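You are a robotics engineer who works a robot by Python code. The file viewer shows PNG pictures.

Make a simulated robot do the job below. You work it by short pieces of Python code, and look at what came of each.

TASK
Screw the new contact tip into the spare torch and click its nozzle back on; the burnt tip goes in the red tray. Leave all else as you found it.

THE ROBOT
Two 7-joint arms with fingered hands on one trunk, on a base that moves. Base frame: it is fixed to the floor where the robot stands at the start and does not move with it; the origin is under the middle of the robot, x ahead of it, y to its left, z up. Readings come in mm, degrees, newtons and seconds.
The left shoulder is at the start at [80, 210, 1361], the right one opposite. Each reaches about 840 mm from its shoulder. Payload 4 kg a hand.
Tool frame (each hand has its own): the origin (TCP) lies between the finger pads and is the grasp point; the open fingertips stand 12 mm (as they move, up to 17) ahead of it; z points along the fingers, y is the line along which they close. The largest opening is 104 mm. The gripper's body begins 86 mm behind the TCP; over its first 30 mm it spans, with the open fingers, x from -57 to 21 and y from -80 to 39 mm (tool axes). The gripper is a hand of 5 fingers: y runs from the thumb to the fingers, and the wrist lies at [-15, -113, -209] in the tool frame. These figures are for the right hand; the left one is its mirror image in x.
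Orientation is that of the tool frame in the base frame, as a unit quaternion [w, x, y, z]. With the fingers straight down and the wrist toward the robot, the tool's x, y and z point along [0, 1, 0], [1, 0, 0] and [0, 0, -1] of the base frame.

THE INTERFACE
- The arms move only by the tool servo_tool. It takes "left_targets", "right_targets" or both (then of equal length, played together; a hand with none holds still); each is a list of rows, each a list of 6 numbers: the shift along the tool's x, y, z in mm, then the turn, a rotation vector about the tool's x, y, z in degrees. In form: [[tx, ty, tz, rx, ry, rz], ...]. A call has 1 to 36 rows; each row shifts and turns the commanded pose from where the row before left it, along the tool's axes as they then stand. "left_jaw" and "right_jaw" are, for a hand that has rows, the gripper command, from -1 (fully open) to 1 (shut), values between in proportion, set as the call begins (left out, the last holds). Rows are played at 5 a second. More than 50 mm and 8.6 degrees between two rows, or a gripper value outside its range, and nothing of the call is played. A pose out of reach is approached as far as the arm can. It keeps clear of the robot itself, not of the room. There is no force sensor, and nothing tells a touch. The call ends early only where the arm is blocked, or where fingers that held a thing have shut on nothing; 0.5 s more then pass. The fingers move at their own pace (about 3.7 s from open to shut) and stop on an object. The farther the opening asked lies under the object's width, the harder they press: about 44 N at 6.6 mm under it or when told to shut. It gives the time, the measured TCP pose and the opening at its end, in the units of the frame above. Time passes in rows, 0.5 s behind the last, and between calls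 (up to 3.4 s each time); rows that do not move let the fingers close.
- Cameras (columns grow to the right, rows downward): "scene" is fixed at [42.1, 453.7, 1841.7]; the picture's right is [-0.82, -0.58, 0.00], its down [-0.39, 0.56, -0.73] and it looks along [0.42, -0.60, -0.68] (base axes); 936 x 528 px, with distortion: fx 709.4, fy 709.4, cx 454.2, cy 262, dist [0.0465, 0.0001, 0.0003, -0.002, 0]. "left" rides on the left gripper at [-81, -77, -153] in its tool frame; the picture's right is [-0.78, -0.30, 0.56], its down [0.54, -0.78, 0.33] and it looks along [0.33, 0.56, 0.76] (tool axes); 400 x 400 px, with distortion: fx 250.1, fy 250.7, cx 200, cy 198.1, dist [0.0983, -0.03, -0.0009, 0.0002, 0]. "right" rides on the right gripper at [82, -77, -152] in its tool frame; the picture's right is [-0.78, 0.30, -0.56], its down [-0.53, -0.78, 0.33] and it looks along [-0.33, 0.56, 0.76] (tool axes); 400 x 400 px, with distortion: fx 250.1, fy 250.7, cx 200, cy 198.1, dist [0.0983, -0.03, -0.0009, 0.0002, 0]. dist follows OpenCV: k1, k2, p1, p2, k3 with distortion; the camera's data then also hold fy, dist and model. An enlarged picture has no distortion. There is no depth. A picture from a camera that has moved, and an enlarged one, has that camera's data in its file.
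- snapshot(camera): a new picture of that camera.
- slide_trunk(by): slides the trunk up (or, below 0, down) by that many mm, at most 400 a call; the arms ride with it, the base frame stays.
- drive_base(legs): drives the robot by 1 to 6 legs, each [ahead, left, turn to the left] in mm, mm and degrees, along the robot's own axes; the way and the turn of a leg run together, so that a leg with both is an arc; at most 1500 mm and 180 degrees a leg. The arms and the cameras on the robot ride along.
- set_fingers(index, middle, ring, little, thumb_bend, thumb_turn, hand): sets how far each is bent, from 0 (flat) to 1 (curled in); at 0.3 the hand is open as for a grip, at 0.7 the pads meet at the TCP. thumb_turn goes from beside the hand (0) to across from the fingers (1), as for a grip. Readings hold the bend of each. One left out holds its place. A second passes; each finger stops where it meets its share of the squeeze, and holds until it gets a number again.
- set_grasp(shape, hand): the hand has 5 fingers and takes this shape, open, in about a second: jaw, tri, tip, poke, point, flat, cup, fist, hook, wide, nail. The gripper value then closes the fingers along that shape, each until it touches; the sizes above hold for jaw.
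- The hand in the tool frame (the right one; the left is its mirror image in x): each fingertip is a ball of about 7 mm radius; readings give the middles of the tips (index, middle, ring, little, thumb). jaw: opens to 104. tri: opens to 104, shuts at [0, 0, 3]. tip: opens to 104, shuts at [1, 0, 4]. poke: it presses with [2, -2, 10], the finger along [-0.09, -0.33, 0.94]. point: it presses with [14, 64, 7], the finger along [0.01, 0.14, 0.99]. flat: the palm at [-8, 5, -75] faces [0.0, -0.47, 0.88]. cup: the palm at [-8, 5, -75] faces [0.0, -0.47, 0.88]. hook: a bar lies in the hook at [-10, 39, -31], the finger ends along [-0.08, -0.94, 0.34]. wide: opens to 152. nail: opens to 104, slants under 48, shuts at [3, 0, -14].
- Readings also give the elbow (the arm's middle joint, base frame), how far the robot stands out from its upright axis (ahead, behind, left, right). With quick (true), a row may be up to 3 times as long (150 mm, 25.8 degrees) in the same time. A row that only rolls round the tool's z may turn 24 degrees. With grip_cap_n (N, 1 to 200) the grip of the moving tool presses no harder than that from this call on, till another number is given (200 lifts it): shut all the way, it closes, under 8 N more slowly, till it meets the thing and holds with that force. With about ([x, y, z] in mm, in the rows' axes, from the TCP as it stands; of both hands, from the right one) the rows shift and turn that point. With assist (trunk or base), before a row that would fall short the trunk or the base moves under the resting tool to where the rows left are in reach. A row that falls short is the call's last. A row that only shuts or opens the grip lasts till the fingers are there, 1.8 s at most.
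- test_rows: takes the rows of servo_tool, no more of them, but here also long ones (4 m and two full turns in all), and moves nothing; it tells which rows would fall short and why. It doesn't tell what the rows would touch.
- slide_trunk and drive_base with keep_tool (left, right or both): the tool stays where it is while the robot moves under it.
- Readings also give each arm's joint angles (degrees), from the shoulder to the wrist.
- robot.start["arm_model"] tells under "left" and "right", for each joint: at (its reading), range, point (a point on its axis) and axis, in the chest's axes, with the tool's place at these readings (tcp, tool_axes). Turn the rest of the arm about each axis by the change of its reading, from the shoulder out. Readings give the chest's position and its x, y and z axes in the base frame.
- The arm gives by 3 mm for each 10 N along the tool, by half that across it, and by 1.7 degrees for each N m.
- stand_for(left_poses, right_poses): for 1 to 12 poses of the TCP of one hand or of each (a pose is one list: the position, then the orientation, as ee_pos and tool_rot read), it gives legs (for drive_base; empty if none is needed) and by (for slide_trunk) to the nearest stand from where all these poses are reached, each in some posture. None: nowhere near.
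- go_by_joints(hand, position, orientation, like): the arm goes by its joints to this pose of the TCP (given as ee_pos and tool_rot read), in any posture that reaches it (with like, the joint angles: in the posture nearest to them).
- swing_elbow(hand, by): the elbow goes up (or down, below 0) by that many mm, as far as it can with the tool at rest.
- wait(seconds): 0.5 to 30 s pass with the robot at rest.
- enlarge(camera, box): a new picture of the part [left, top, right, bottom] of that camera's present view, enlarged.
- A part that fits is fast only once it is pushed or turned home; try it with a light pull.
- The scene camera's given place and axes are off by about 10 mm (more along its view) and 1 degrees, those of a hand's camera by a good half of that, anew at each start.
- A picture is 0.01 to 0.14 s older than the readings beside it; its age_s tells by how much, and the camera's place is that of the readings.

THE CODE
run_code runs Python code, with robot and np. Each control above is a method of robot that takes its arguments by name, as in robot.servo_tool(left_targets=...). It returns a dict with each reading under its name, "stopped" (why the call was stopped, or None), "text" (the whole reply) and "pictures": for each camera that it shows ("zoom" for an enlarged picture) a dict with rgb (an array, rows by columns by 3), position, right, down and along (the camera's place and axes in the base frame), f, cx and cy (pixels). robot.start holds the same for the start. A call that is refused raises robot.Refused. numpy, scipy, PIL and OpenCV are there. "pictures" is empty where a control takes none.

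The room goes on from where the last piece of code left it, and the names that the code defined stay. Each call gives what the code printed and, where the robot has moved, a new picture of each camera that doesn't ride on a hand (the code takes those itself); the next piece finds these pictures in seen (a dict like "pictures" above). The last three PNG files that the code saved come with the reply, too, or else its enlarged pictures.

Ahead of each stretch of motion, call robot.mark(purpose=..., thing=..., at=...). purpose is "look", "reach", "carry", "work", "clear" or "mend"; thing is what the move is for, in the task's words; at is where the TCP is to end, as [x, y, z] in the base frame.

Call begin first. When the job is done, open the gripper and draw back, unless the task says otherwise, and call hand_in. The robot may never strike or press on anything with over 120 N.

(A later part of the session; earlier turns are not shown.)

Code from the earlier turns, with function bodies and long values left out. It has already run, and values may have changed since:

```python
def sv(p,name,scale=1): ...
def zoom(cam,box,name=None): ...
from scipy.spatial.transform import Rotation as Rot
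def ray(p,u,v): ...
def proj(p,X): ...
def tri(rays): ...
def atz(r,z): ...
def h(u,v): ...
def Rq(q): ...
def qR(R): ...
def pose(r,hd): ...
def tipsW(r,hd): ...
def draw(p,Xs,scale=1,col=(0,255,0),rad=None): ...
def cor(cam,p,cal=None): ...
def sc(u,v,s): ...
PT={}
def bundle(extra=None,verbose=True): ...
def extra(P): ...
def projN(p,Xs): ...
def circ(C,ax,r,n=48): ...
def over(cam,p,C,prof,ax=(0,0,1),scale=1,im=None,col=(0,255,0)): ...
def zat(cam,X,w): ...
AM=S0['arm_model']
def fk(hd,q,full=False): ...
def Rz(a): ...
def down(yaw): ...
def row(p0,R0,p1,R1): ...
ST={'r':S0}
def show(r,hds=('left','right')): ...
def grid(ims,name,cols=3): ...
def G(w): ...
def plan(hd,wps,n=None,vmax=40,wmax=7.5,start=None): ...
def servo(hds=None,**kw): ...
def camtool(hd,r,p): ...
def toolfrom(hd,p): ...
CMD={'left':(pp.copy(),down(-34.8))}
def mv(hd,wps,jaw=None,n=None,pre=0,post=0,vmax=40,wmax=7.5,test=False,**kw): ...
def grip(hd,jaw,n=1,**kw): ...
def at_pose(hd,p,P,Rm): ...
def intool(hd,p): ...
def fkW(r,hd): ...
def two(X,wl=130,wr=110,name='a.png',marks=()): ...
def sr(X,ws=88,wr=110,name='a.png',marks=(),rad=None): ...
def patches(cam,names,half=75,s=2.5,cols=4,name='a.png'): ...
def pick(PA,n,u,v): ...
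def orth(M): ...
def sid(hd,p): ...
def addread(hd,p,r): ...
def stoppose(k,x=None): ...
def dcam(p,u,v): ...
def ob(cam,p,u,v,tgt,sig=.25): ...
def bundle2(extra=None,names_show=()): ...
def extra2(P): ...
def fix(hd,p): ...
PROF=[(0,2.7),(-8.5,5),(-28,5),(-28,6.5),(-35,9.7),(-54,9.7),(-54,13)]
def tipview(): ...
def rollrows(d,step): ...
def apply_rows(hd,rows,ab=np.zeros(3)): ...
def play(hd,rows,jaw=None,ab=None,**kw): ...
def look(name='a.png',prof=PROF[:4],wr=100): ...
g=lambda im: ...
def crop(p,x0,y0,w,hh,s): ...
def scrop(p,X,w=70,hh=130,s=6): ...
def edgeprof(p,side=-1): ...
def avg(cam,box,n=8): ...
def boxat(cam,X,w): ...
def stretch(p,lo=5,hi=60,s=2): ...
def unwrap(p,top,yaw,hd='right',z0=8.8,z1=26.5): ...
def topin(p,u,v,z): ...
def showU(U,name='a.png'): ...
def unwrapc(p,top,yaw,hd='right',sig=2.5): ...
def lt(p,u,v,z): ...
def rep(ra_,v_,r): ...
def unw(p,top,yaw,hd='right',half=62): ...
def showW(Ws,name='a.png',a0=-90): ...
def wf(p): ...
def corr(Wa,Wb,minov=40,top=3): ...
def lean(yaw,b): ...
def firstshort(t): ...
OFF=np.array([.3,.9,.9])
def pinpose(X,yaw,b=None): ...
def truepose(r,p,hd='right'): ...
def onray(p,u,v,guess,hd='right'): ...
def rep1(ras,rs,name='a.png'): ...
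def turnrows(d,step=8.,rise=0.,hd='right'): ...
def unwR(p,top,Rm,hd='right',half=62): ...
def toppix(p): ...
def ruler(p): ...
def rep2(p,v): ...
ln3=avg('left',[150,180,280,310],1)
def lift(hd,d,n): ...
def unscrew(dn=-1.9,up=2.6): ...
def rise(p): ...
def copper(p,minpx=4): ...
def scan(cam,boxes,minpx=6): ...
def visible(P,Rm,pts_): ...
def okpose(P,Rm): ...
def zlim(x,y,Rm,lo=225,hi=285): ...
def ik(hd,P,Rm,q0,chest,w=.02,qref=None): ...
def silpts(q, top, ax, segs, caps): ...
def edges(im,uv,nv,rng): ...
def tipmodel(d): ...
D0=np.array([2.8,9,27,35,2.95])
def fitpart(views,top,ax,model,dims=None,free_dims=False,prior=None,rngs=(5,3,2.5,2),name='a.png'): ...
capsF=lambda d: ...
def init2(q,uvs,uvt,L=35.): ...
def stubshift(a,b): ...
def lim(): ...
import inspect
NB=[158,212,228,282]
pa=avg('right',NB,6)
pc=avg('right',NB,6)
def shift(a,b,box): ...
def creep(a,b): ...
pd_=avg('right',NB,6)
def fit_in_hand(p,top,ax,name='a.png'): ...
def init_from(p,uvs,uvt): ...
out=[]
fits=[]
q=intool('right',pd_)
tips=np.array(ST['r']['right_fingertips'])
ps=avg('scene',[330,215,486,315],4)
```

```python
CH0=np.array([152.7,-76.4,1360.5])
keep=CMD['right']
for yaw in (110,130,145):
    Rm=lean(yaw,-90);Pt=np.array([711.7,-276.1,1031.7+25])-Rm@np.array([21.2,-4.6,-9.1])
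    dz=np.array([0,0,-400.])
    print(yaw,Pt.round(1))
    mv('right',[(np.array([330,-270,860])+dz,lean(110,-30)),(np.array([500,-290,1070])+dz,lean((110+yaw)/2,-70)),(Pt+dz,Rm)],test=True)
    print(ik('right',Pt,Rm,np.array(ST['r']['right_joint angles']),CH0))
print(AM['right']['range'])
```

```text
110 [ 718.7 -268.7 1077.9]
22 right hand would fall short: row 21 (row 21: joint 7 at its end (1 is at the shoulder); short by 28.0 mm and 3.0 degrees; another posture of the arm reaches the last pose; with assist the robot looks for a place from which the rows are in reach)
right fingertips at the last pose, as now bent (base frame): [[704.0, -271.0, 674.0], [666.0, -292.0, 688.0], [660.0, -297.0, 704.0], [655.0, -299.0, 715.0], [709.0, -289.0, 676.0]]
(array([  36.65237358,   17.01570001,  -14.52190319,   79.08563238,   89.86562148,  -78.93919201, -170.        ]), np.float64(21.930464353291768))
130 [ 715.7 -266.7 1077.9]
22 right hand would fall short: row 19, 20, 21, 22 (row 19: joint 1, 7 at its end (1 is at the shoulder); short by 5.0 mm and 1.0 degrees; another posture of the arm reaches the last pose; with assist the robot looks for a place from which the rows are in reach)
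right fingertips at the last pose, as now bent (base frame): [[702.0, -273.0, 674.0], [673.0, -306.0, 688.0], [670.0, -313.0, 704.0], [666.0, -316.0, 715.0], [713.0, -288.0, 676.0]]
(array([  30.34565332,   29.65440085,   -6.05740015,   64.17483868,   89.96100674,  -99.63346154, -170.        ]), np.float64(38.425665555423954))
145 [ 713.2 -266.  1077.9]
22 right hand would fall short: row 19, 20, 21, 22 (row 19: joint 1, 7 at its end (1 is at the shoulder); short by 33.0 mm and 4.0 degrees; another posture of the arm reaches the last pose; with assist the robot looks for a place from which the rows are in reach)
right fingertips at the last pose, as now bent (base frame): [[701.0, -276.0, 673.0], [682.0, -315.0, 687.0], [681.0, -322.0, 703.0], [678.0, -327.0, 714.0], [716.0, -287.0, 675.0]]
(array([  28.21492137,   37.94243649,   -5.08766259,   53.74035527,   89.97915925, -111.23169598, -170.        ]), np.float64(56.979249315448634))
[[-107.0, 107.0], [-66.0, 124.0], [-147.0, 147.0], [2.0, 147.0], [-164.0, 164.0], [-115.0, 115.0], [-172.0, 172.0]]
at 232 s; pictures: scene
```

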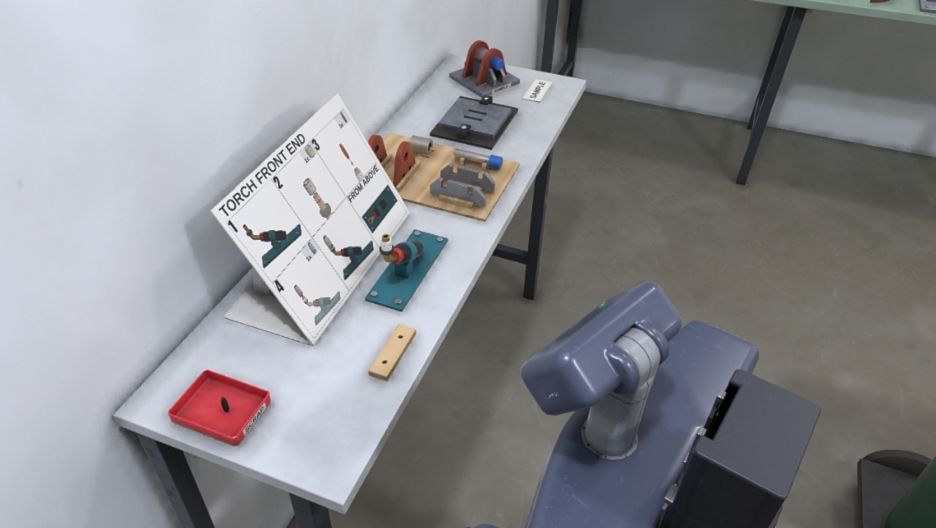

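```python
np.set_printoptions(suppress=True,linewidth=200)
q0=np.array([20,10,-14,80,-90,79,10.])
for yaw in (150,130,110,90,70,50,30,10,-10,-30):
    Rm=lean(yaw,-90);Pt=np.array([711.7,-276.1,1031.7])-Rm@np.array([21.2,-4.6,-9.1])
    q,e=ik('right',Pt,Rm,q0,CH0);q0=q
    print(yaw,q.round(0),round(e,1),(fk('right',q,True)[2][[3,5]]+CH0).round(0).tolist())
print(AM['right'])
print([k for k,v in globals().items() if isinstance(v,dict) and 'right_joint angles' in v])
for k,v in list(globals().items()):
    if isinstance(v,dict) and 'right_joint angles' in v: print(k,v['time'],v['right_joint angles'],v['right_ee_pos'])
```

```text
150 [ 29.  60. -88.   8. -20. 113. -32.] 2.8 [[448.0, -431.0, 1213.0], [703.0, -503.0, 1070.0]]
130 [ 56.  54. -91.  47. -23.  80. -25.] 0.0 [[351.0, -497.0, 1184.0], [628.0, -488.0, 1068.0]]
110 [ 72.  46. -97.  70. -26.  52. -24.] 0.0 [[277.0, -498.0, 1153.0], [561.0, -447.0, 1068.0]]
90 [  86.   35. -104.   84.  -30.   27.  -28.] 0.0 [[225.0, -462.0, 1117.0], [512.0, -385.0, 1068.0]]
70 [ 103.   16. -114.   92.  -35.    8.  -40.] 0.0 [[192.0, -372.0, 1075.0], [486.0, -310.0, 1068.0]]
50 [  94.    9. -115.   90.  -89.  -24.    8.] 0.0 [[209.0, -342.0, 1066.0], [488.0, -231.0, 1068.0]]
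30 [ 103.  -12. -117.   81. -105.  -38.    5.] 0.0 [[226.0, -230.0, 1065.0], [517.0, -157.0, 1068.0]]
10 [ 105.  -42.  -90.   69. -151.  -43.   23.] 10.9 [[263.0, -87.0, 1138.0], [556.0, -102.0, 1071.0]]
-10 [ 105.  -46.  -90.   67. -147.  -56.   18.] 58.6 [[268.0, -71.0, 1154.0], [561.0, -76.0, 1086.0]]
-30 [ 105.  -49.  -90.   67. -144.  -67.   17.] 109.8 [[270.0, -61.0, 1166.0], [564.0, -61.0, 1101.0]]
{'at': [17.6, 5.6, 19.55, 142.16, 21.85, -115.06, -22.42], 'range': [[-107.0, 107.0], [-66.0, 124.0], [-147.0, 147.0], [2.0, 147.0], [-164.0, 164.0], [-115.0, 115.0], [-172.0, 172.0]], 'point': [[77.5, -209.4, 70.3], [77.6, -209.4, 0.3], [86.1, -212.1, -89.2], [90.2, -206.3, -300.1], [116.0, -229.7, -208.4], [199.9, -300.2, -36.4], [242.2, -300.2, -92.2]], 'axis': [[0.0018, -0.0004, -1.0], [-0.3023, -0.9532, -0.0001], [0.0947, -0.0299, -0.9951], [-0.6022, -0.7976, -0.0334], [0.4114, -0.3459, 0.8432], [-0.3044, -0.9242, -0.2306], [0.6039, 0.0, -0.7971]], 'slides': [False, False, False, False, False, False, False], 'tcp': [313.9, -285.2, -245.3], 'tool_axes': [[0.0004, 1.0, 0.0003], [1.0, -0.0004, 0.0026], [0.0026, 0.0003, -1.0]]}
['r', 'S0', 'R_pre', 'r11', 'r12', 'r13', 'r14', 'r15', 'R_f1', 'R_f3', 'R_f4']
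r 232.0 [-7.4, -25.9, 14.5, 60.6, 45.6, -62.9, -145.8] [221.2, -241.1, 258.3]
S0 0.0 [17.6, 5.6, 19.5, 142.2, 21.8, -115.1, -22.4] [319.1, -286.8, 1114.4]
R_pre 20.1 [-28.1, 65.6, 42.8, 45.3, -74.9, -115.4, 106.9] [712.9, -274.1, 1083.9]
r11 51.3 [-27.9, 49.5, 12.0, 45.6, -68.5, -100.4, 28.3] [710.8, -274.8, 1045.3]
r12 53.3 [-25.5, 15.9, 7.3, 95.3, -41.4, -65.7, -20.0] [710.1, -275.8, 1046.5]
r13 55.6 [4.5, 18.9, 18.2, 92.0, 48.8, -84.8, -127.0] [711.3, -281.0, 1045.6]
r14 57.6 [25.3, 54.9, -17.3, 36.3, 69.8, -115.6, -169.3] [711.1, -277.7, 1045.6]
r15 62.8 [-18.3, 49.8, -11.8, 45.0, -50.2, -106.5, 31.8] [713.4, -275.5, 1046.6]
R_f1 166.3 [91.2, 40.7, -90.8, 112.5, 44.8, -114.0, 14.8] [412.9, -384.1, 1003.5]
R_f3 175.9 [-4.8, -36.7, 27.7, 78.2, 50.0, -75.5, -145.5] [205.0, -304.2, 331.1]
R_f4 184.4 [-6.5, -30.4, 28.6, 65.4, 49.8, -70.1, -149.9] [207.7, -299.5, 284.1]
at 232 s; pictures: none, as the robot has not moved
```

```python
qn=np.array(ST['r']['right_joint angles']);nT=np.array([.974,.228,0])
PINN=np.array([4.3,-5.2,-10.1])
for tgt,yaw,qs in [((520,-290,1130),110,[30,0,-30,110,-80,60,0]),((520,-290,1130),110,[80,40,-90,110,-30,50,-24]),((520,-290,1130),90,[60,10,-60,110,-50,40,-24])]:
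    q1,e=ik('right',np.array(tgt,float),lean(yaw,-90),np.array(qs,float),CH0);print(tgt,yaw,q1.round(0),e.round(1))
    for s in np.linspace(0,1,9):
        P,O,ps_,_=fk('right',qn+(q1-qn)*s,True);P=P+CH0
        print('  ',P.round(0),'edge gap',round(502-nT@P),'x',O[:,0].round(2),'z',O[:,2].round(2),'elbow',(ps_[3]+CH0).round(0))
dz=np.array([0,0,-400.])
for ym in (40,60,80):
  for yaw in (130,):
    Rm=lean(yaw,-90);Pt=np.array([711.7,-276.1,1031.7+25])-Rm@np.array([21.2,-4.6,-9.1])
    mv('right',[(np.array([380,-270,860])+dz,lean(ym+15,-60)),(np.array([530,-290,1070])+dz,lean(ym,-90)),(Pt+dz,Rm)],test=True)
```

```text
(520, -290, 1130) 110 [ 51.  -9.   3. 110. -85. 110.  12.] 0.0
   [ 220. -241.  659.] edge gap 342 x [-0.95 -0.3   0.  ] z [-0.  0. -1.] elbow [  83. -300. 1099.]
   [ 327. -331.  654.] edge gap 259 x [-0.99 -0.03 -0.16] z [ 0.16 -0.42 -0.89] elbow [  92. -282. 1094.]
   [ 437. -423.  715.] edge gap 173 x [-0.83  0.15 -0.54] z [ 0.29 -0.71 -0.64] elbow [ 103. -266. 1089.]
   [ 526. -490.  830.] edge gap 101 x [-0.45  0.14 -0.88] z [ 0.39 -0.86 -0.34] elbow [ 117. -253. 1084.]
   [ 581. -511.  972.] edge gap 52 x [ 0.02  0.03 -1.  ] z [ 0.51 -0.86 -0.02] elbow [ 131. -243. 1080.]
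   [ 602. -478. 1099.] edge gap 25 x [ 0.38 -0.01 -0.93] z [ 0.66 -0.7   0.28] elbow [ 146. -236. 1076.]
   [ 595. -406. 1173.] edge gap 15 x [ 0.51  0.05 -0.86] z [ 0.81 -0.38  0.46] elbow [ 162. -233. 1073.]
   [ 569. -332. 1178.] edge gap 24 x [ 0.37  0.09 -0.92] z [0.93 0.03 0.38] elbow [ 176. -232. 1070.]
   [ 520. -290. 1130.] edge gap 62 x [ 0.  0. -1.] z [0.94 0.34 0.  ] elbow [ 190. -234. 1067.]
(520, -290, 1130) 110 [ 105.   80. -137.  110.    8.   50.  -53.] 0.0
   [ 220. -241.  659.] edge gap 342 x [-0.95 -0.3   0.  ] z [-0.  0. -1.] elbow [  83. -300. 1099.]
   [ 450. -201.  696.] edge gap 109 x [-0.92 -0.17 -0.35] z [ 0.37 -0.11 -0.92] elbow [ 146. -278. 1072.]
   [ 657. -223.  817.] edge gap -87 x [-0.71 -0.06 -0.7 ] z [ 0.69 -0.27 -0.67] elbow [ 213. -288. 1061.]
   [ 785. -270.  988.] edge gap -201 x [-0.33 -0.03 -0.94] z [ 0.87 -0.39 -0.29] elbow [ 269. -329. 1066.]
   [ 823. -299. 1148.] edge gap -232 x [ 0.06 -0.09 -0.99] z [ 0.91 -0.4   0.09] elbow [ 301. -393. 1089.]
   [ 797. -294. 1240.] edge gap -208 x [ 0.34 -0.15 -0.93] z [ 0.9  -0.25  0.36] elbow [ 300. -464. 1129.]
   [ 736. -278. 1245.] edge gap -151 x [ 0.43 -0.15 -0.89] z [ 0.9  -0.01  0.43] elbow [ 266. -526. 1183.]
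   [ 644. -278. 1190.] edge gap -62 x [ 0.31 -0.1  -0.94] z [0.93 0.21 0.28] elbow [ 208. -564. 1249.]
   [ 520. -290. 1130.] edge gap 62 x [-0.  0. -1.] z [ 0.94  0.34 -0.  ] elbow [ 140. -570. 1320.]
(520, -290, 1130) 90 [ 60. -27.  -3. 121. -91.  95.   4.] 0.0
   [ 220. -241.  659.] edge gap 342 x [-0.95 -0.3   0.  ] z [-0.  0. -1.] elbow [  83. -300. 1099.]
   [ 303. -327.  656.] edge gap 282 x [-0.99 -0.06 -0.12] z [ 0.13 -0.41 -0.9 ] elbow [  81. -279. 1100.]
   [ 391. -413.  709.] edge gap 216 x [-0.89  0.12 -0.45] z [ 0.24 -0.7  -0.67] elbow [  83. -258. 1100.]
   [ 467. -477.  809.] edge gap 156 x [-0.6   0.13 -0.79] z [ 0.34 -0.86 -0.39] elbow [  88. -237. 1101.]
   [ 521. -500.  934.] edge gap 109 x [-0.2   0.02 -0.98] z [ 0.45 -0.89 -0.11] elbow [  95. -217. 1101.]
   [ 550. -476. 1052.] edge gap 75 x [ 0.15 -0.07 -0.99] z [ 0.59 -0.79  0.15] elbow [ 105. -198. 1102.]
   [ 559. -416. 1132.] edge gap 53 x [ 0.33 -0.07 -0.94] z [ 0.76 -0.57  0.31] elbow [ 119. -180. 1102.]
   [ 550. -345. 1156.] edge gap 45 x [ 0.28 -0.01 -0.96] z [ 0.92 -0.26  0.28] elbow [ 134. -165. 1103.]
   [ 520. -290. 1130.] edge gap 62 x [ 0.  0. -1.] z [ 1. -0.  0.] elbow [ 152. -152. 1103.]
34 right hand would fall short: row 8, 9, 10, 11, 12, 13, 27, 28, 29, 30, 31, 32, 33 (row 8: joint 7 at its end (1 is at the shoulder); short by 26.0 mm and 7.0 degrees; another posture of the arm reaches the last pose; with assist the robot looks for a place from which the rows are in reach)
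right fingertips at the last pose, as now bent (base frame): [[702.0, -273.0, 674.0], [673.0, -306.0, 688.0], [670.0, -313.0, 704.0], [666.0, -316.0, 714.0], [713.0, -288.0, 676.0]]
30 right hand would fall short: row 7, 8, 9, 10, 11, 20, 21, 22, 23, 24, 25, 26, 27, 28, 29 (row 7: joint 7 at its end (1 is at the shoulder); short by 15.0 mm and 4.0 degrees; another posture of the arm reaches the last pose; with assist the robot looks for a place from which the rows are in reach)
right fingertips at the last pose, as now bent (base frame): [[702.0, -273.0, 674.0], [673.0, -306.0, 687.0], [670.0, -313.0, 703.0], [666.0, -316.0, 714.0], [713.0, -288.0, 676.0]]
26 right hand would fall short: row 7, 8, 9, 10, 18, 20, 21, 22, 23, 24, 25, 26 (row 7: joint 7 at its end (1 is at the shoulder); short by 28.0 mm and 7.0 degrees; another posture of the arm reaches the last pose; with assist the robot looks for a place from which the rows are in reach)
right fingertips at the last pose, as now bent (base frame): [[702.0, -274.0, 673.0], [673.0, -307.0, 687.0], [670.0, -313.0, 703.0], [666.0, -317.0, 714.0], [713.0, -289.0, 675.0]]
at 232 s; pictures: scene
```

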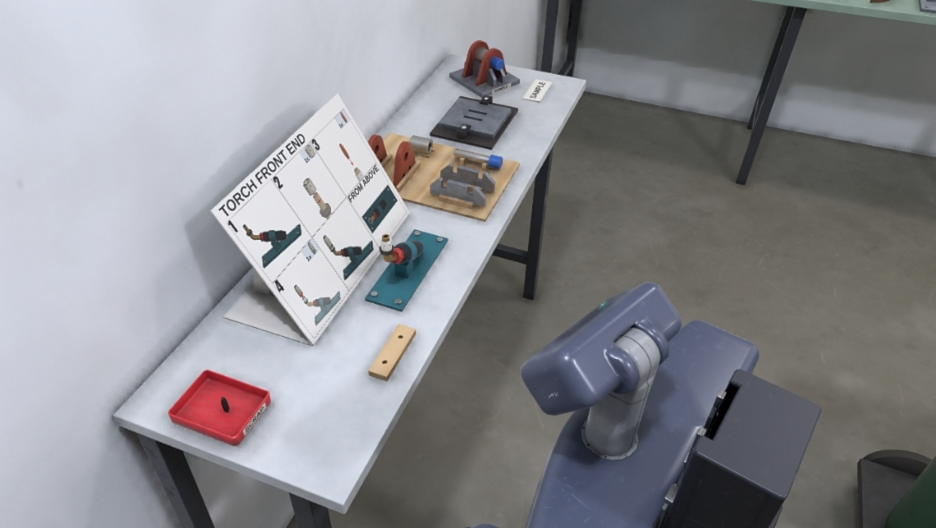

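```python
def tst(wps,**kw):
    rows=plan('right',wps,start=CMD['right'],**kw)
    if len(rows)>36: rows=plan('right',wps,n=36,start=CMD['right'],**kw)
    mx=np.array(rows);t=robot.test_rows(right_targets=rows)['text'].split('\n')[0]
    print(len(rows),'max',np.linalg.norm(mx[:,:3],axis=1).max().round(1),np.linalg.norm(mx[:,3:],axis=1).max().round(1),t[:170])
ENDT=np.array([21.2,-4.6,-9.1])
Rm=lean(125,-90);Pt=np.array([711.7,-276.1,1031.7+25])-Rm@ENDT
for y1,b1,y2 in [(50,-20,45),(50,-20,30),(60,-20,55),(70,-20,60),(40,-30,30),(30,-20,20)]:
    print(y1,b1,y2)
    tst([(np.array([380,-260,900])+dz,lean(y1,b1)),(np.array([570,-270,1090])+dz,lean(y2,-88)),(Pt+dz,Rm)])
```

```text
50 -20 45
33 max 33.6 6.7 right hand would fall short: row 31, 32, 33 (row 31: joint 1 at its end (1 is at the shoulder); short by 3.0 mm and 2.0 degrees; another posture of the arm reaches the la
50 -20 30
36 max 33.5 6.6 right hand would fall short: row 19, 20, 35 (row 19: joint 1, 7 at its end (1 is at the shoulder); short by 15.0 mm and 5.0 degrees; another posture of the arm reaches th
60 -20 55
31 max 37.9 6.6 right hand would fall short: row 29, 30, 31 (row 29: joint 1 at its end (1 is at the shoulder); short by 3.0 mm and 2.0 degrees; another posture of the arm reaches the la
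70 -20 60
30 max 38.3 6.6 right hand would fall short: row 29, 30 (row 29: joint 1 at its end (1 is at the shoulder); short by 9.0 mm and 4.0 degrees; another posture of the arm reaches the last p
40 -30 30
36 max 37.0 6.6 right hand would fall short: row 19, 20, 35 (row 19: joint 1, 7 at its end (1 is at the shoulder); short by 6.0 mm and 1.0 degrees; another posture of the arm reaches the
30 -20 20
36 max 35.3 7.4 right hand would fall short: row 19, 20, 21, 35 (row 19: joint 1, 7 at its end (1 is at the shoulder); short by 25.0 mm and 7.0 degrees; another posture of the arm reache
at 232 s; pictures: scene
```

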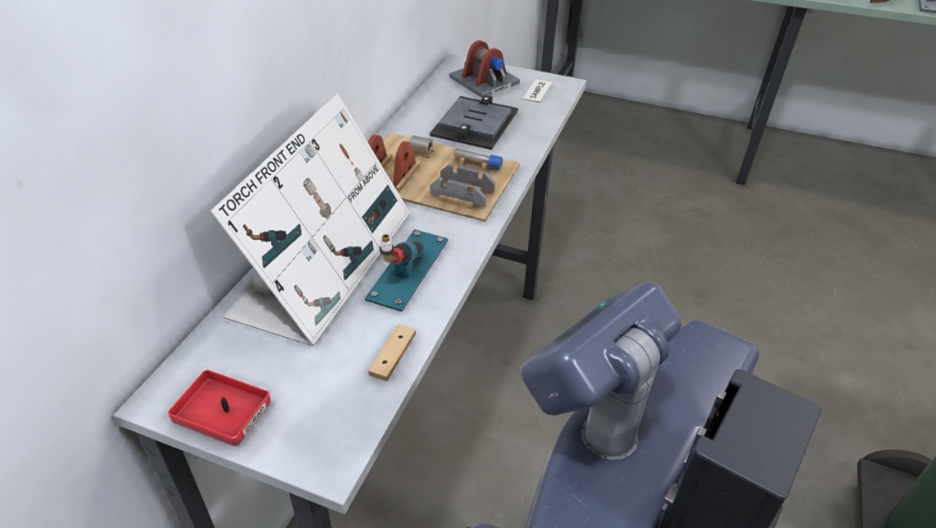

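```python
def pre(yaw,hh=25,b=-90):
    Rm=lean(yaw,b);return (np.array([711.7,-276.1,1031.7+hh])-Rm@ENDT+dz,Rm)
for y1,b1,y2,b2,P2 in [(60,-20,55,-88,(570,-270,1090)),(70,-20,60,-75,(570,-270,1090)),(70,-15,60,-80,(620,-290,1100)),(80,-20,70,-80,(570,-270,1090))]:
    print(y1,b1,y2,b2,P2)
    base=[(np.array([380,-260,900])+dz,lean(y1,b1)),(np.array(P2)+dz,lean(y2,b2))]
    for yaw in (100,110,120,140): tst(base+[pre(yaw)])
    rows=plan('right',base+[pre(105)],start=CMD['right'],n=27)
    a=pre(105)
    for yy in (90,75,60,45,30,15,0,-15):
        b=pre(yy,0);rows.append(row(*a,*b));a=b
    print(robot.test_rows(right_targets=rows)['text'][:200])
```

```text
60 -20 55 -88 (570, -270, 1090)
27 max 38.1 6.6 every row is in reach
29 max 37.5 6.5 every row is in reach
30 max 38.2 6.6 right hand would fall short: row 29, 30 (row 29: joint 1 at its end (1 is at the shoulder); short by 6.0 mm and 3.0 degrees; another posture of the arm reaches the last p
33 max 38.2 6.6 right hand would fall short: row 30, 31, 32 (row 30: joint 1 at its end (1 is at the shoulder); short by 9.0 mm and 6.0 degrees; another posture of the arm reaches the la
right hand would fall short: row 31 (row 31: the arm can't take that pose from this posture; short by 3.0 mm and 15.0 degrees; another posture of the arm reaches the last pose; with assist the robot l
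70 -20 60 -75 (570, -270, 1090)
25 max 37.1 6.5 every row is in reach
26 max 38.2 6.7 every row is in reach
28 max 37.8 6.5 right hand would fall short: row 27, 28 (row 27: joint 1 at its end (1 is at the shoulder); short by 7.0 mm and 3.0 degrees; another posture of the arm reaches the last p
31 max 38.3 6.5 right hand would fall short: row 27, 28, 29, 30 (row 27: joint 7 at its end (1 is at the shoulder); short by 3.0 mm and 2.0 degrees; another posture of the arm reaches th
right hand would fall short: row 31 (row 31: the arm can't take that pose from this posture; short by 3.0 mm and 15.0 degrees; another posture of the arm reaches the last pose; with assist the robot l
70 -15 60 -80 (620, -290, 1100)
26 max 37.4 6.6 every row is in reach
28 max 37.3 6.5 every row is in reach
29 max 38.4 6.6 right hand would fall short: row 28 (row 28: joint 1 at its end (1 is at the shoulder); short by 6.0 mm and 4.0 degrees; another posture of the arm reaches the last pose;
32 max 39.0 6.6 right hand would fall short: row 28, 29, 30, 31 (row 28: joint 7 at its end (1 is at the shoulder); short by 6.0 mm and 5.0 degrees; another posture of the arm reaches th
right hand would fall short: row 31 (row 31: the arm can't take that pose from this posture; short by 3.0 mm and 15.0 degrees; another posture of the arm reaches the last pose; with assist the robot l
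80 -20 70 -80 (570, -270, 1090)
24 max 37.0 6.6 every row is in reach
25 max 37.7 6.7 every row is in reach
27 max 37.0 6.6 right hand would fall short: row 26, 27 (row 26: joint 1 at its end (1 is at the shoulder); short by 6.0 mm and 2.0 degrees; another posture of the arm reaches the last p
30 max 37.0 6.6 right hand would fall short: row 26, 27, 28, 29 (row 26: joint 7 at its end (1 is at the shoulder); short by 4.0 mm and 2.0 degrees; another posture of the arm reaches th
right hand would fall short: row 31 (row 31: the arm can't take that pose from this posture; short by 3.0 mm and 15.0 degrees; another posture of the arm reaches the last pose; with assist the robot l
at 232 s; pictures: scene
```

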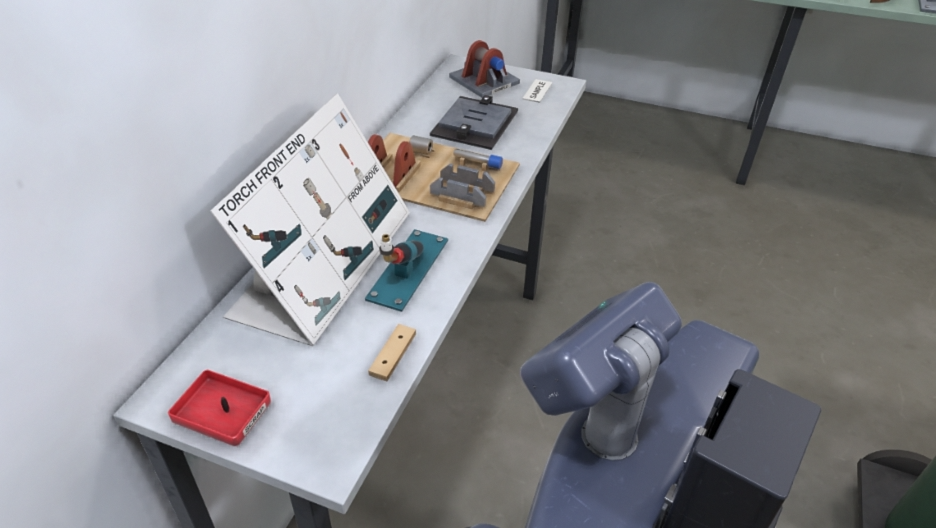

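```python
for T in (150,200,250,300):
    dz=np.array([0,0,-float(T)]);print('T',T)
    base=[(np.array([390,-280,900])+dz,lean(80,-40)),(np.array([560,-290,1090])+dz,lean(85,-85))]
    for yaw in (110,120,135,150): tst(base+[pre(yaw)])
    rows=plan('right',base+[pre(125)],start=CMD['right'],n=24)
    a=pre(125)
    for yy in np.arange(112,-33,-13):
        b=pre(yy,0);rows.append(row(*a,*b));a=b
    print(len(rows),robot.test_rows(right_targets=rows)['text'].split('\n')[0][:200])
```

```text
T 150
28 max 41.4 6.3 right hand would fall short: row 13, 14, 15, 16, 17, 18, 19 (row 13: the arm would meet the robot's body; short by 28.0 mm and 3.0 degrees; another posture of the arm rea
29 max 41.4 6.6 right hand would fall short: row 13, 14, 15, 16, 17, 18, 19 (row 13: the arm would meet the robot's body; short by 25.0 mm and 2.0 degrees; another posture of the arm rea
31 max 42.6 6.7 right hand would fall short: row 13, 14, 15, 16, 17, 18, 19 (row 13: the arm would meet the robot's body; short by 28.0 mm and 3.0 degrees; another posture of the arm rea
33 max 43.7 6.7 right hand would fall short: row 13, 14, 15, 16, 17, 18, 19, 28, 32, 33 (row 13: the arm would meet the robot's body; short by 31.0 mm and 3.0 degrees; another posture of
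36 right hand would fall short: row 11, 12, 13, 14, 15, 16, 17, 18, 19, 20, 21, 22, 23, 24, 25, 26, 27, 28, 29, 30, 31, 32, 33, 34, 35, 36 (row 11: the arm would meet the robot's body; short by 44.0 mm a
T 200
27 max 41.0 6.2 right hand would fall short: row 14, 15, 16, 17, 18 (row 14: the arm would meet the robot's body; short by 35.0 mm and 4.0 degrees; another posture of the arm reaches the
28 max 41.0 6.5 right hand would fall short: row 14, 15, 16, 17, 18 (row 14: the arm would meet the robot's body; short by 31.0 mm and 3.0 degrees; another posture of the arm reaches the
30 max 42.3 6.6 right hand would fall short: row 14, 15, 16, 17, 18 (row 14: the arm would meet the robot's body; short by 35.0 mm and 4.0 degrees; another posture of the arm reaches the
32 max 43.3 6.7 right hand would fall short: row 14, 15, 16, 17, 18, 27 (row 14: the arm would meet the robot's body; short by 35.0 mm and 4.0 degrees; another posture of the arm reaches
36 right hand would fall short: row 12, 13, 14, 15, 16, 17, 18, 19, 20, 21 (row 12: the arm would meet the robot's body; short by 41.0 mm and 5.0 degrees; another posture of the arm reaches the last pose
T 250
26 max 40.5 6.2 right hand would fall short: row 15, 16, 17 (row 15: the arm would meet the robot's body; short by 17.0 mm and 3.0 degrees; another posture of the arm reaches the last po
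26 max 42.1 6.7 right hand would fall short: row 15, 16, 17 (row 15: the arm would meet the robot's body; short by 35.0 mm and 5.0 degrees; another posture of the arm reaches the last po
29 max 41.9 6.5 right hand would fall short: row 15, 16, 17 (row 15: the arm would meet the robot's body; short by 19.0 mm and 3.0 degrees; another posture of the arm reaches the last po
31 max 42.8 6.6 right hand would fall short: row 15, 16, 17 (row 15: the arm would meet the robot's body; short by 24.0 mm and 4.0 degrees; another posture of the arm reaches the last po
36 right hand would fall short: row 13, 14, 15, 16, 17, 18 (row 13: the arm would meet the robot's body; short by 14.0 mm and 2.0 degrees; another posture of the arm reaches the last pose; with assist th
T 300
24 max 41.7 6.3 every row is in reach
25 max 41.6 6.6 every row is in reach
27 max 42.9 6.7 every row is in reach
30 max 42.3 6.5 right hand would fall short: row 29, 30 (row 29: joint 6, 7 at its end (1 is at the shoulder); short by 4.0 mm and 2.0 degrees; another posture of the arm reaches the las
36 every row is in reach
at 232 s; pictures: scene
```

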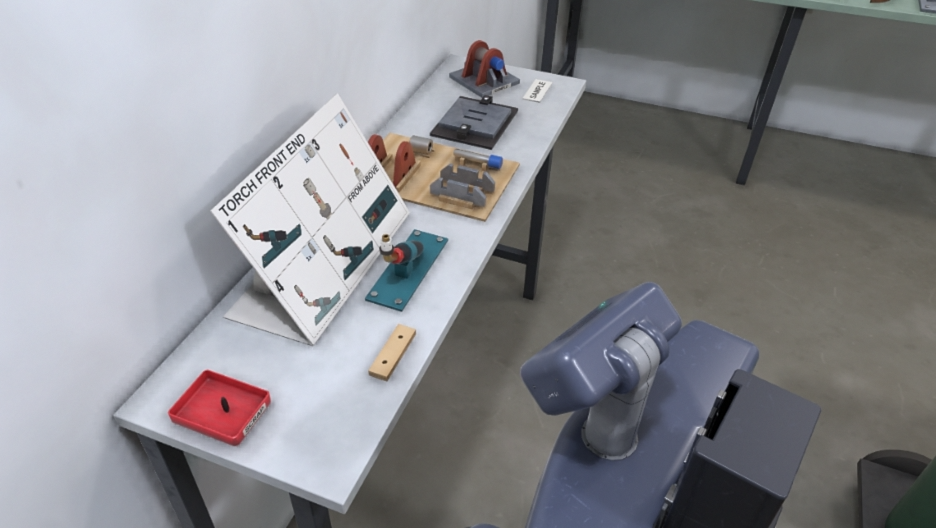

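```python
robot.mark(purpose='carry',thing='new contact tip',at=[716,-267,1078])
r=robot.slide_trunk(by=300);ST['r']=r;show(r)
CMD['right']=(CMD['right'][0]+[0,0,300.],CMD['right'][1]);CMD['left']=(CMD['left'][0]+[0,0,-100.],CMD['left'][1])
pe=avg('right',NB,6);creep(pd_,pe)
t,a,im=fit_in_hand(pe,*fits[-1],None);fits.append((t,a));s=(4.3-t[0])/a[0];print(' at pinch',(t+s*a).round(2),'s',round(s,1))
grid([g(draw(pe,[],2)),im],'a.png')
```

```text
t 236.2 stopped None base [151.0, -76.8, -0.2] chest [153.0, -75.7, 1261.7]
  left [ 612.7  320.8 1009.7] yaw 11.6 z-axis [-0.0028 -0.0003 -1.    ] w 15.6 q [21.9, 29.6, 14.9, 107.6, 7.8, -102.4, -21.3]
    tips [[-9.6, 13.8, 3.7], [9.2, 14.6, 3.6], [24.9, -4.5, -66.1], [37.5, -6.4, -69.6], [-0.8, -16.8, 3.1]] [0.64, 0.64, 1.0, 1.0, 0.62, 1.0]
  right [ 221.4 -241.   558.8] yaw 107.7 z-axis [-0.004  -0.0006 -1.    ] w 4.1 q [-7.3, -25.8, 14.4, 60.6, 45.5, -62.9, -145.8]
    tips [[5.4, 4.5, -13.7], [-9.8, -2.9, -56.9], [-24.9, -5.8, -63.4], [-35.6, -6.4, -68.7], [3.6, -14.7, -15.6]] [0.76, 1.0, 1.0, 1.0, 0.5, 1.0]
thread (array([ 0.83, -1.29], dtype=float32), 0.71) cone (array([ 0.71, -2.82], dtype=float32), 0.735) finger (array([-1.78, -1.86], dtype=float32), 0.839) thumb (array([-1.3 , -0.52], dtype=float32), 0.946)
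top [-13.79  -5.92 -10.96] ax [0.998 0.038 0.055] dims [ 2.8   9.   27.   35.    2.95] sd [0.07 0.05 0.11 0.04 0.13]
 at pinch [ 4.3  -5.22 -9.97] s 18.1
at 236 s; pictures: scene, a.png
```

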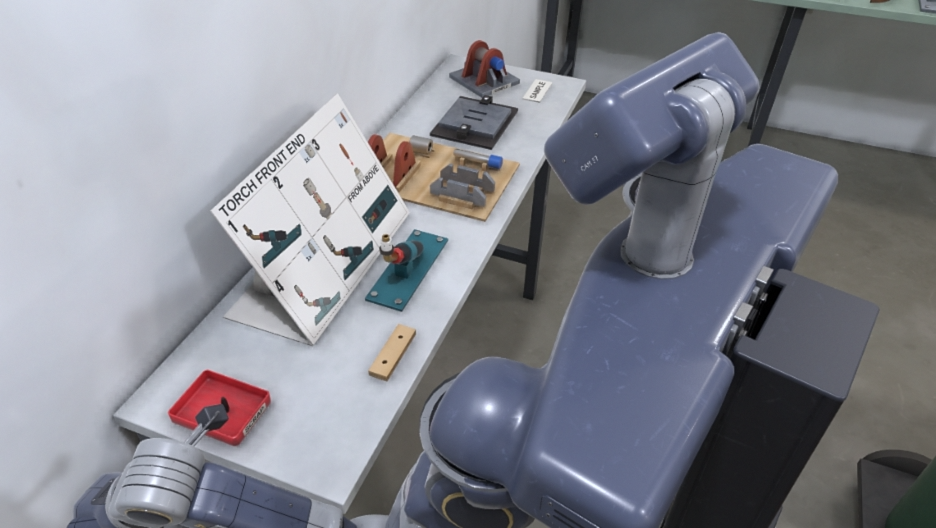

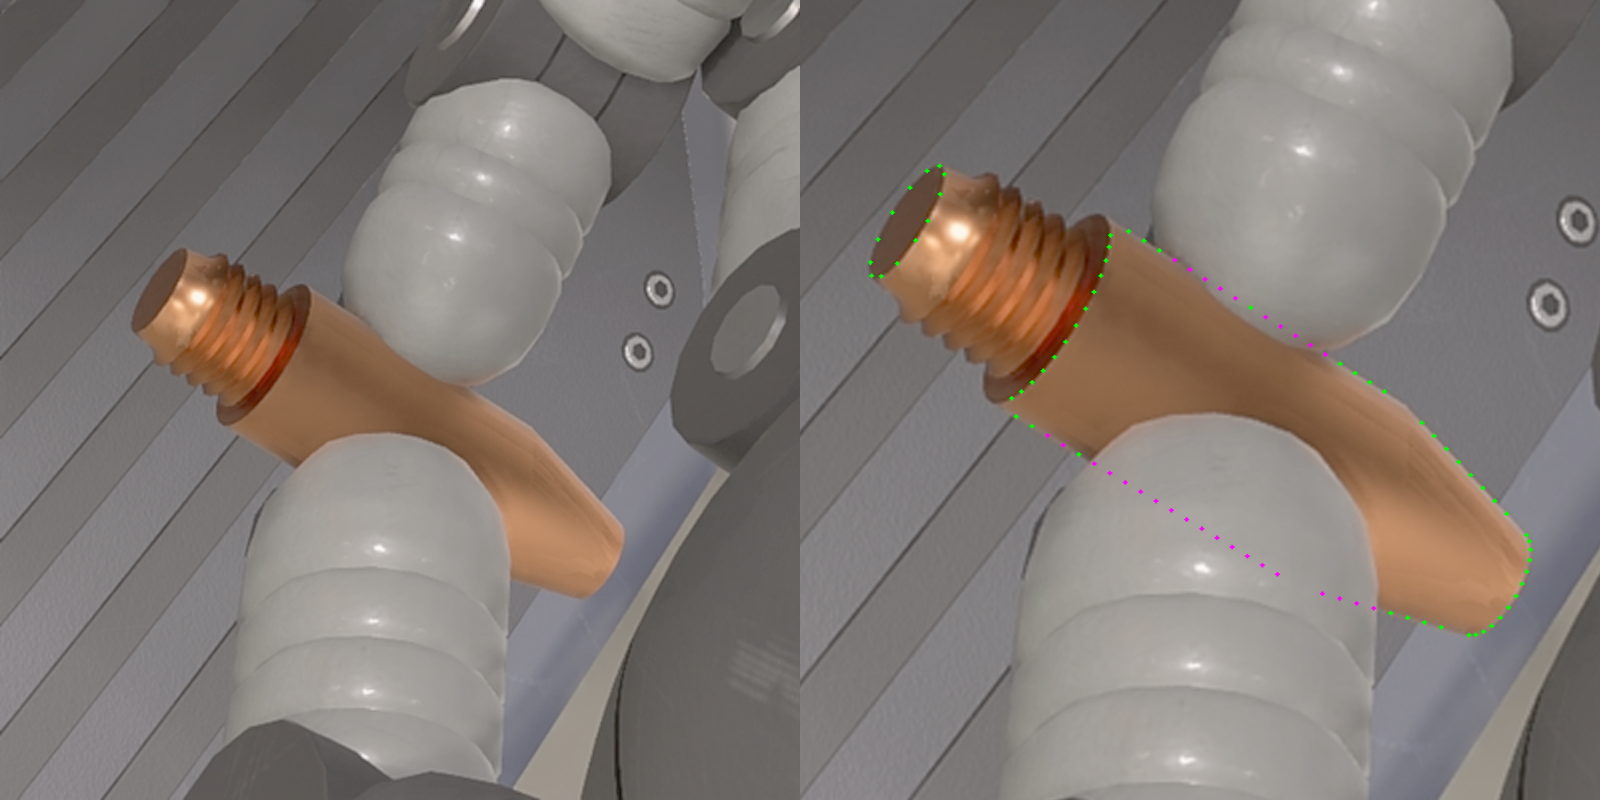

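```python
def tippose(yaw,zend,t,a,xy=(711.7,-276.1),off=None):
    # hand pose that stands the held tip upright with its threaded end at (xy,zend)
    v=np.cross(a,[1.,0,0]);Rc=Rot.from_rotvec(v/np.linalg.norm(v)*np.arcsin(np.linalg.norm(v))).as_matrix()
    Rm=lean(yaw,-90)@Rc;return (np.array([xy[0],xy[1],zend])-(OFF if off is None else off)-Rm@(t+35*a),Rm)
t,a=fits[-1];goal=tippose(122,1031.7+15,t,a);print(goal[0],goal[1]@a)
W=[(np.array([400,-305,900]),lean(82,-40)),(np.array([575,-305,1090]),lean(92,-85)),goal]
tst(W)
ln4=avg('left',[150,180,280,310],4)
grid([g(draw(ln3,[],2)),g(draw(ln4,[],2))],'a.png')
```

```text
[ 717.18707455 -267.04938691 1066.21289934] [-0. -0. -1.]
25 max 40.7 6.5 every row is in reach
at 236 s; pictures: scene, a.png
```

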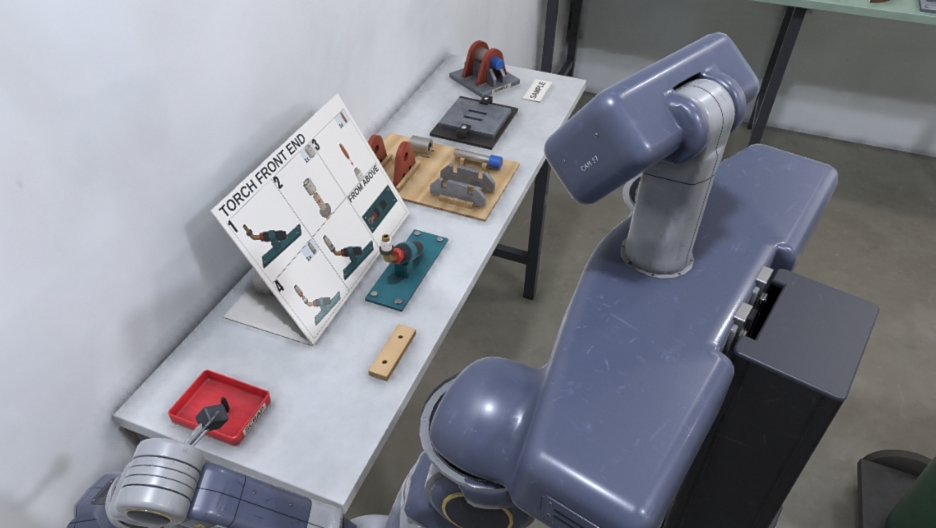

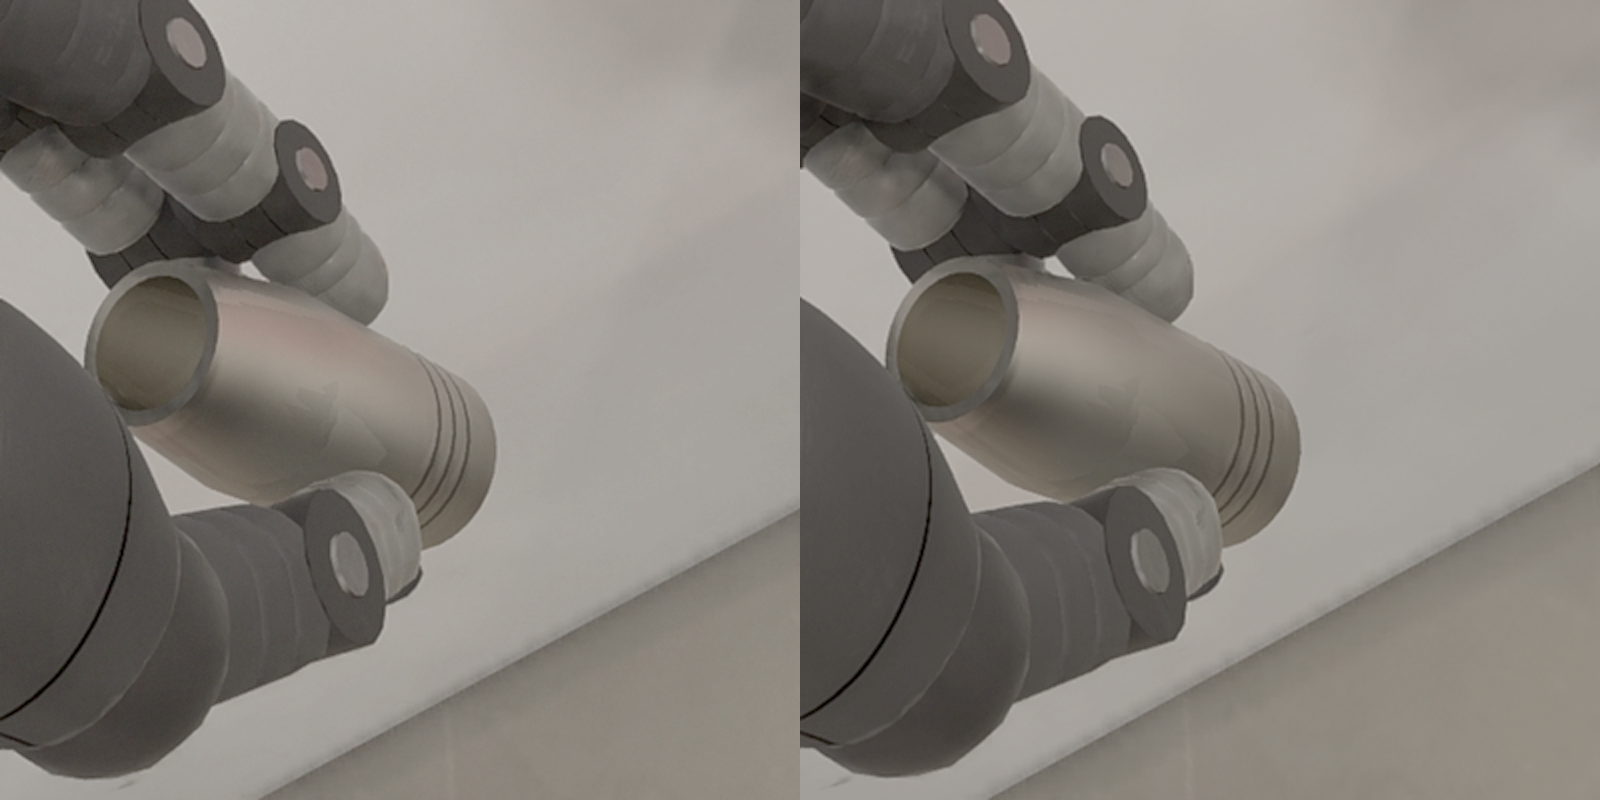

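```python
robot.mark(purpose='carry',thing='new contact tip',at=[717,-267,1048])
r=mv('right',W,n=28)
pf=avg('right',NB,6)
t,a,im=fit_in_hand(pf,*fits[-1],None);fits.append((t,a));s=(4.3-t[0])/a[0];print(' at pinch',(t+s*a).round(2),'s',round(s,1))
sf=avg('scene',[308,185,464,273],6)
pw=avg('right',[110,170,230,290],4)
grid([g(draw(pw,[],2)),im],'a.png');grid([g(sf['rgb'])],'b.png')
```

```text
t 242.8 stopped None base [151.0, -76.8, -0.2] chest [155.1, -75.3, 1261.2]
  right [ 717.5 -268.  1067.2] yaw 121.8 z-axis [ 0.8495  0.5247 -0.0558] w 3.5 q [9.8, 31.4, 25.7, 77.9, 76.8, -105.4, -164.3]
    tips [[4.4, 3.8, -12.5], [-9.8, -2.9, -56.9], [-24.9, -5.8, -63.4], [-35.6, -6.4, -68.7], [0.7, -14.8, -14.9]] [0.76, 1.0, 1.0, 1.0, 0.5, 1.0]
    cmd [ 717.2 -267.  1066.2] meas-cmd [ 0.3 -1.   1. ]
top [-16.14  -3.87  -8.87] ax [ 0.987 -0.004  0.161] dims [ 2.8   9.   27.   35.    2.95] sd [0.08 0.06 0.12 0.06 0.18]
 at pinch [ 4.3  -3.96 -5.53] s 20.7
at 243 s; pictures: scene, a.png, b.png
```

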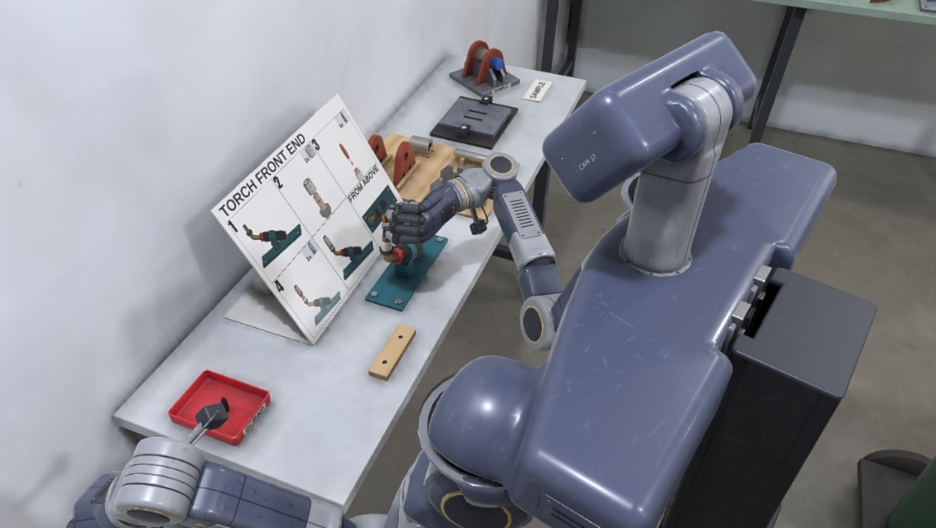

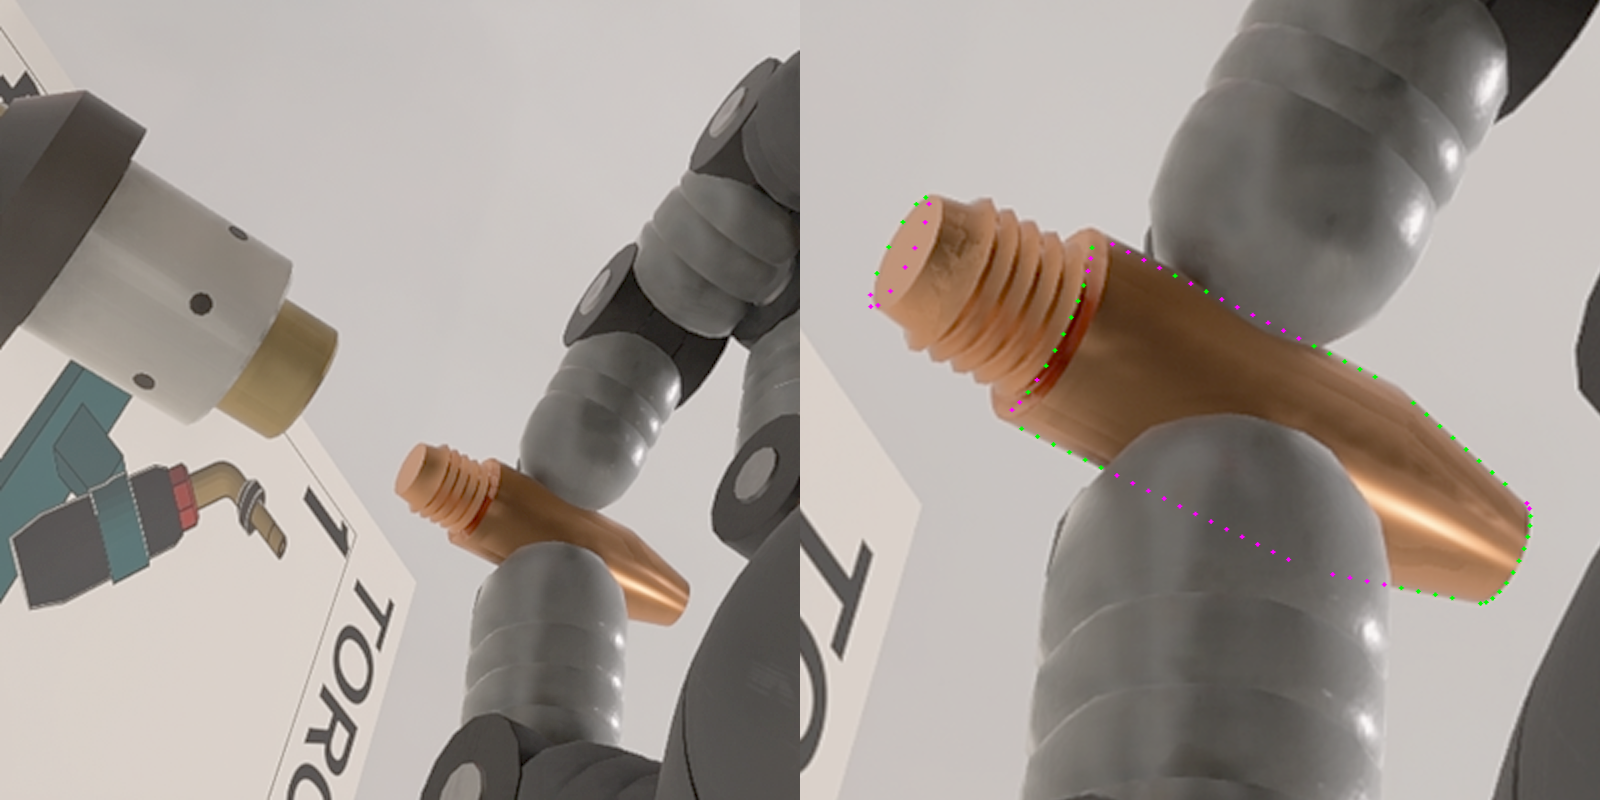

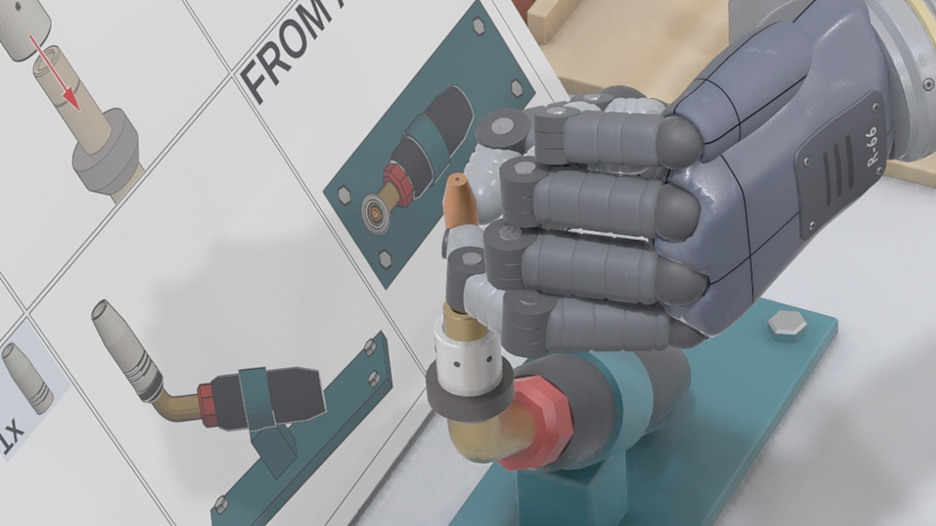

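```python
print(PROF)
grid([g(draw(pf,[],2))],'a.png')
```

```text
[(0, 2.7), (-8.5, 5), (-28, 5), (-28, 6.5), (-35, 9.7), (-54, 9.7), (-54, 13)]
at 243 s; pictures: a.png
```

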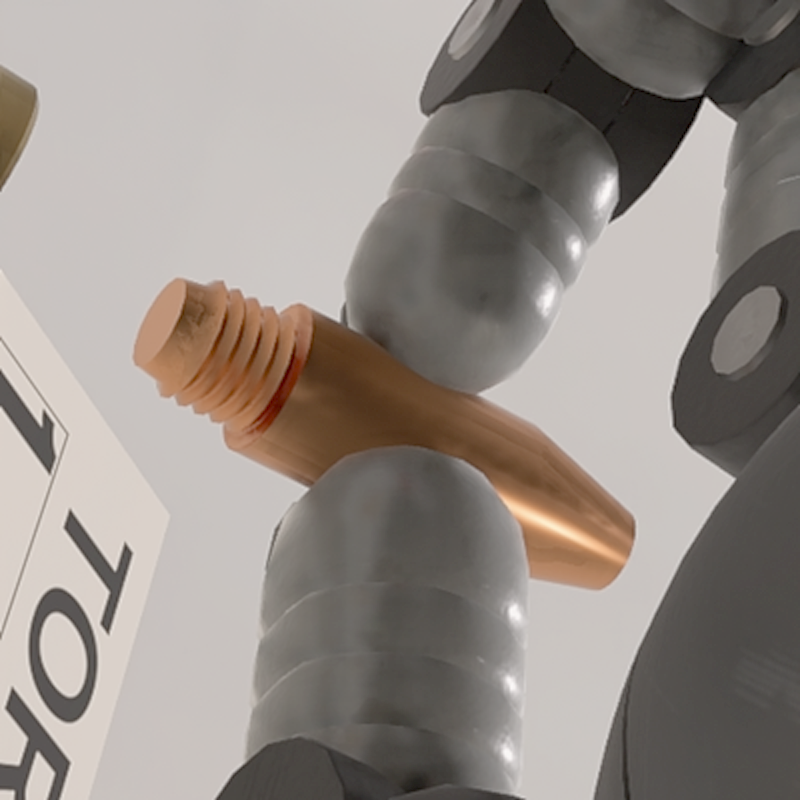

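```python
def init_z(p,uvs,uvt,zs=-9.7,zt=-10.3):
    q=intool('right',p);A=atz(ray(q,*h(*uvs)),zs);B=atz(ray(q,*h(*uvt)),zt);a=(A-B)/np.linalg.norm(A-B);return (A+B)/2-17.5*a,a
t,a,im=fit_in_hand(pf,*init_z(pf,(160,323),(610,549)),None);fits[-1]=(t,a);print('end',(t+35*a).round(2))
Pm,Rmm=truepose(ST['r'],pw)
HT=np.array([711.7,-276.1,1031.9])
ht0=Rmm.T@(HT-Pm);ha0=Rmm.T@[0,0,-1.];print('holder expected in tool',ht0.round(2),ha0.round(3))
# torch model from holder top downwards: r holder, depth to diffuser, r diffuser
tmodel=lambda d:[(1,d[0],d[1]-3,d[0],5),(d[1]+1,d[2],d[1]+15,d[2],14)]
tcaps=lambda d:[(0.15,d[0]-.15,1,70),(d[1]+.15,d[2]-.15,1,75)]
TD=[6.5,8,9.7]
th,ah,_,ims=fitpart([(intool('right',pw),tcaps)],ht0,ha0,tmodel,dims=TD,prior=lambda t,a:list((a-ha0)/.003)+list((t-ht0)/1.0),rngs=(6,4,3,2),name=None)
grid([im,ims[0]],'a.png')
```

```text
top [-14.76  -4.74 -10.53] ax [ 0.998 -0.042  0.053] dims [ 2.8   9.   27.   35.    2.95] sd [0.08 0.06 0.12 0.04 0.14]
end [20.16 -6.22 -8.67]
holder expected in tool [35.34 -2.87 -6.91] [0.998 0.041 0.057]
top [34.47 -4.44 -9.07] ax [0.998 0.045 0.05 ] dims [6.5 8.  9.7] sd [0.08 0.11 0.24 0.09 0.17]
at 243 s; pictures: a.png
```

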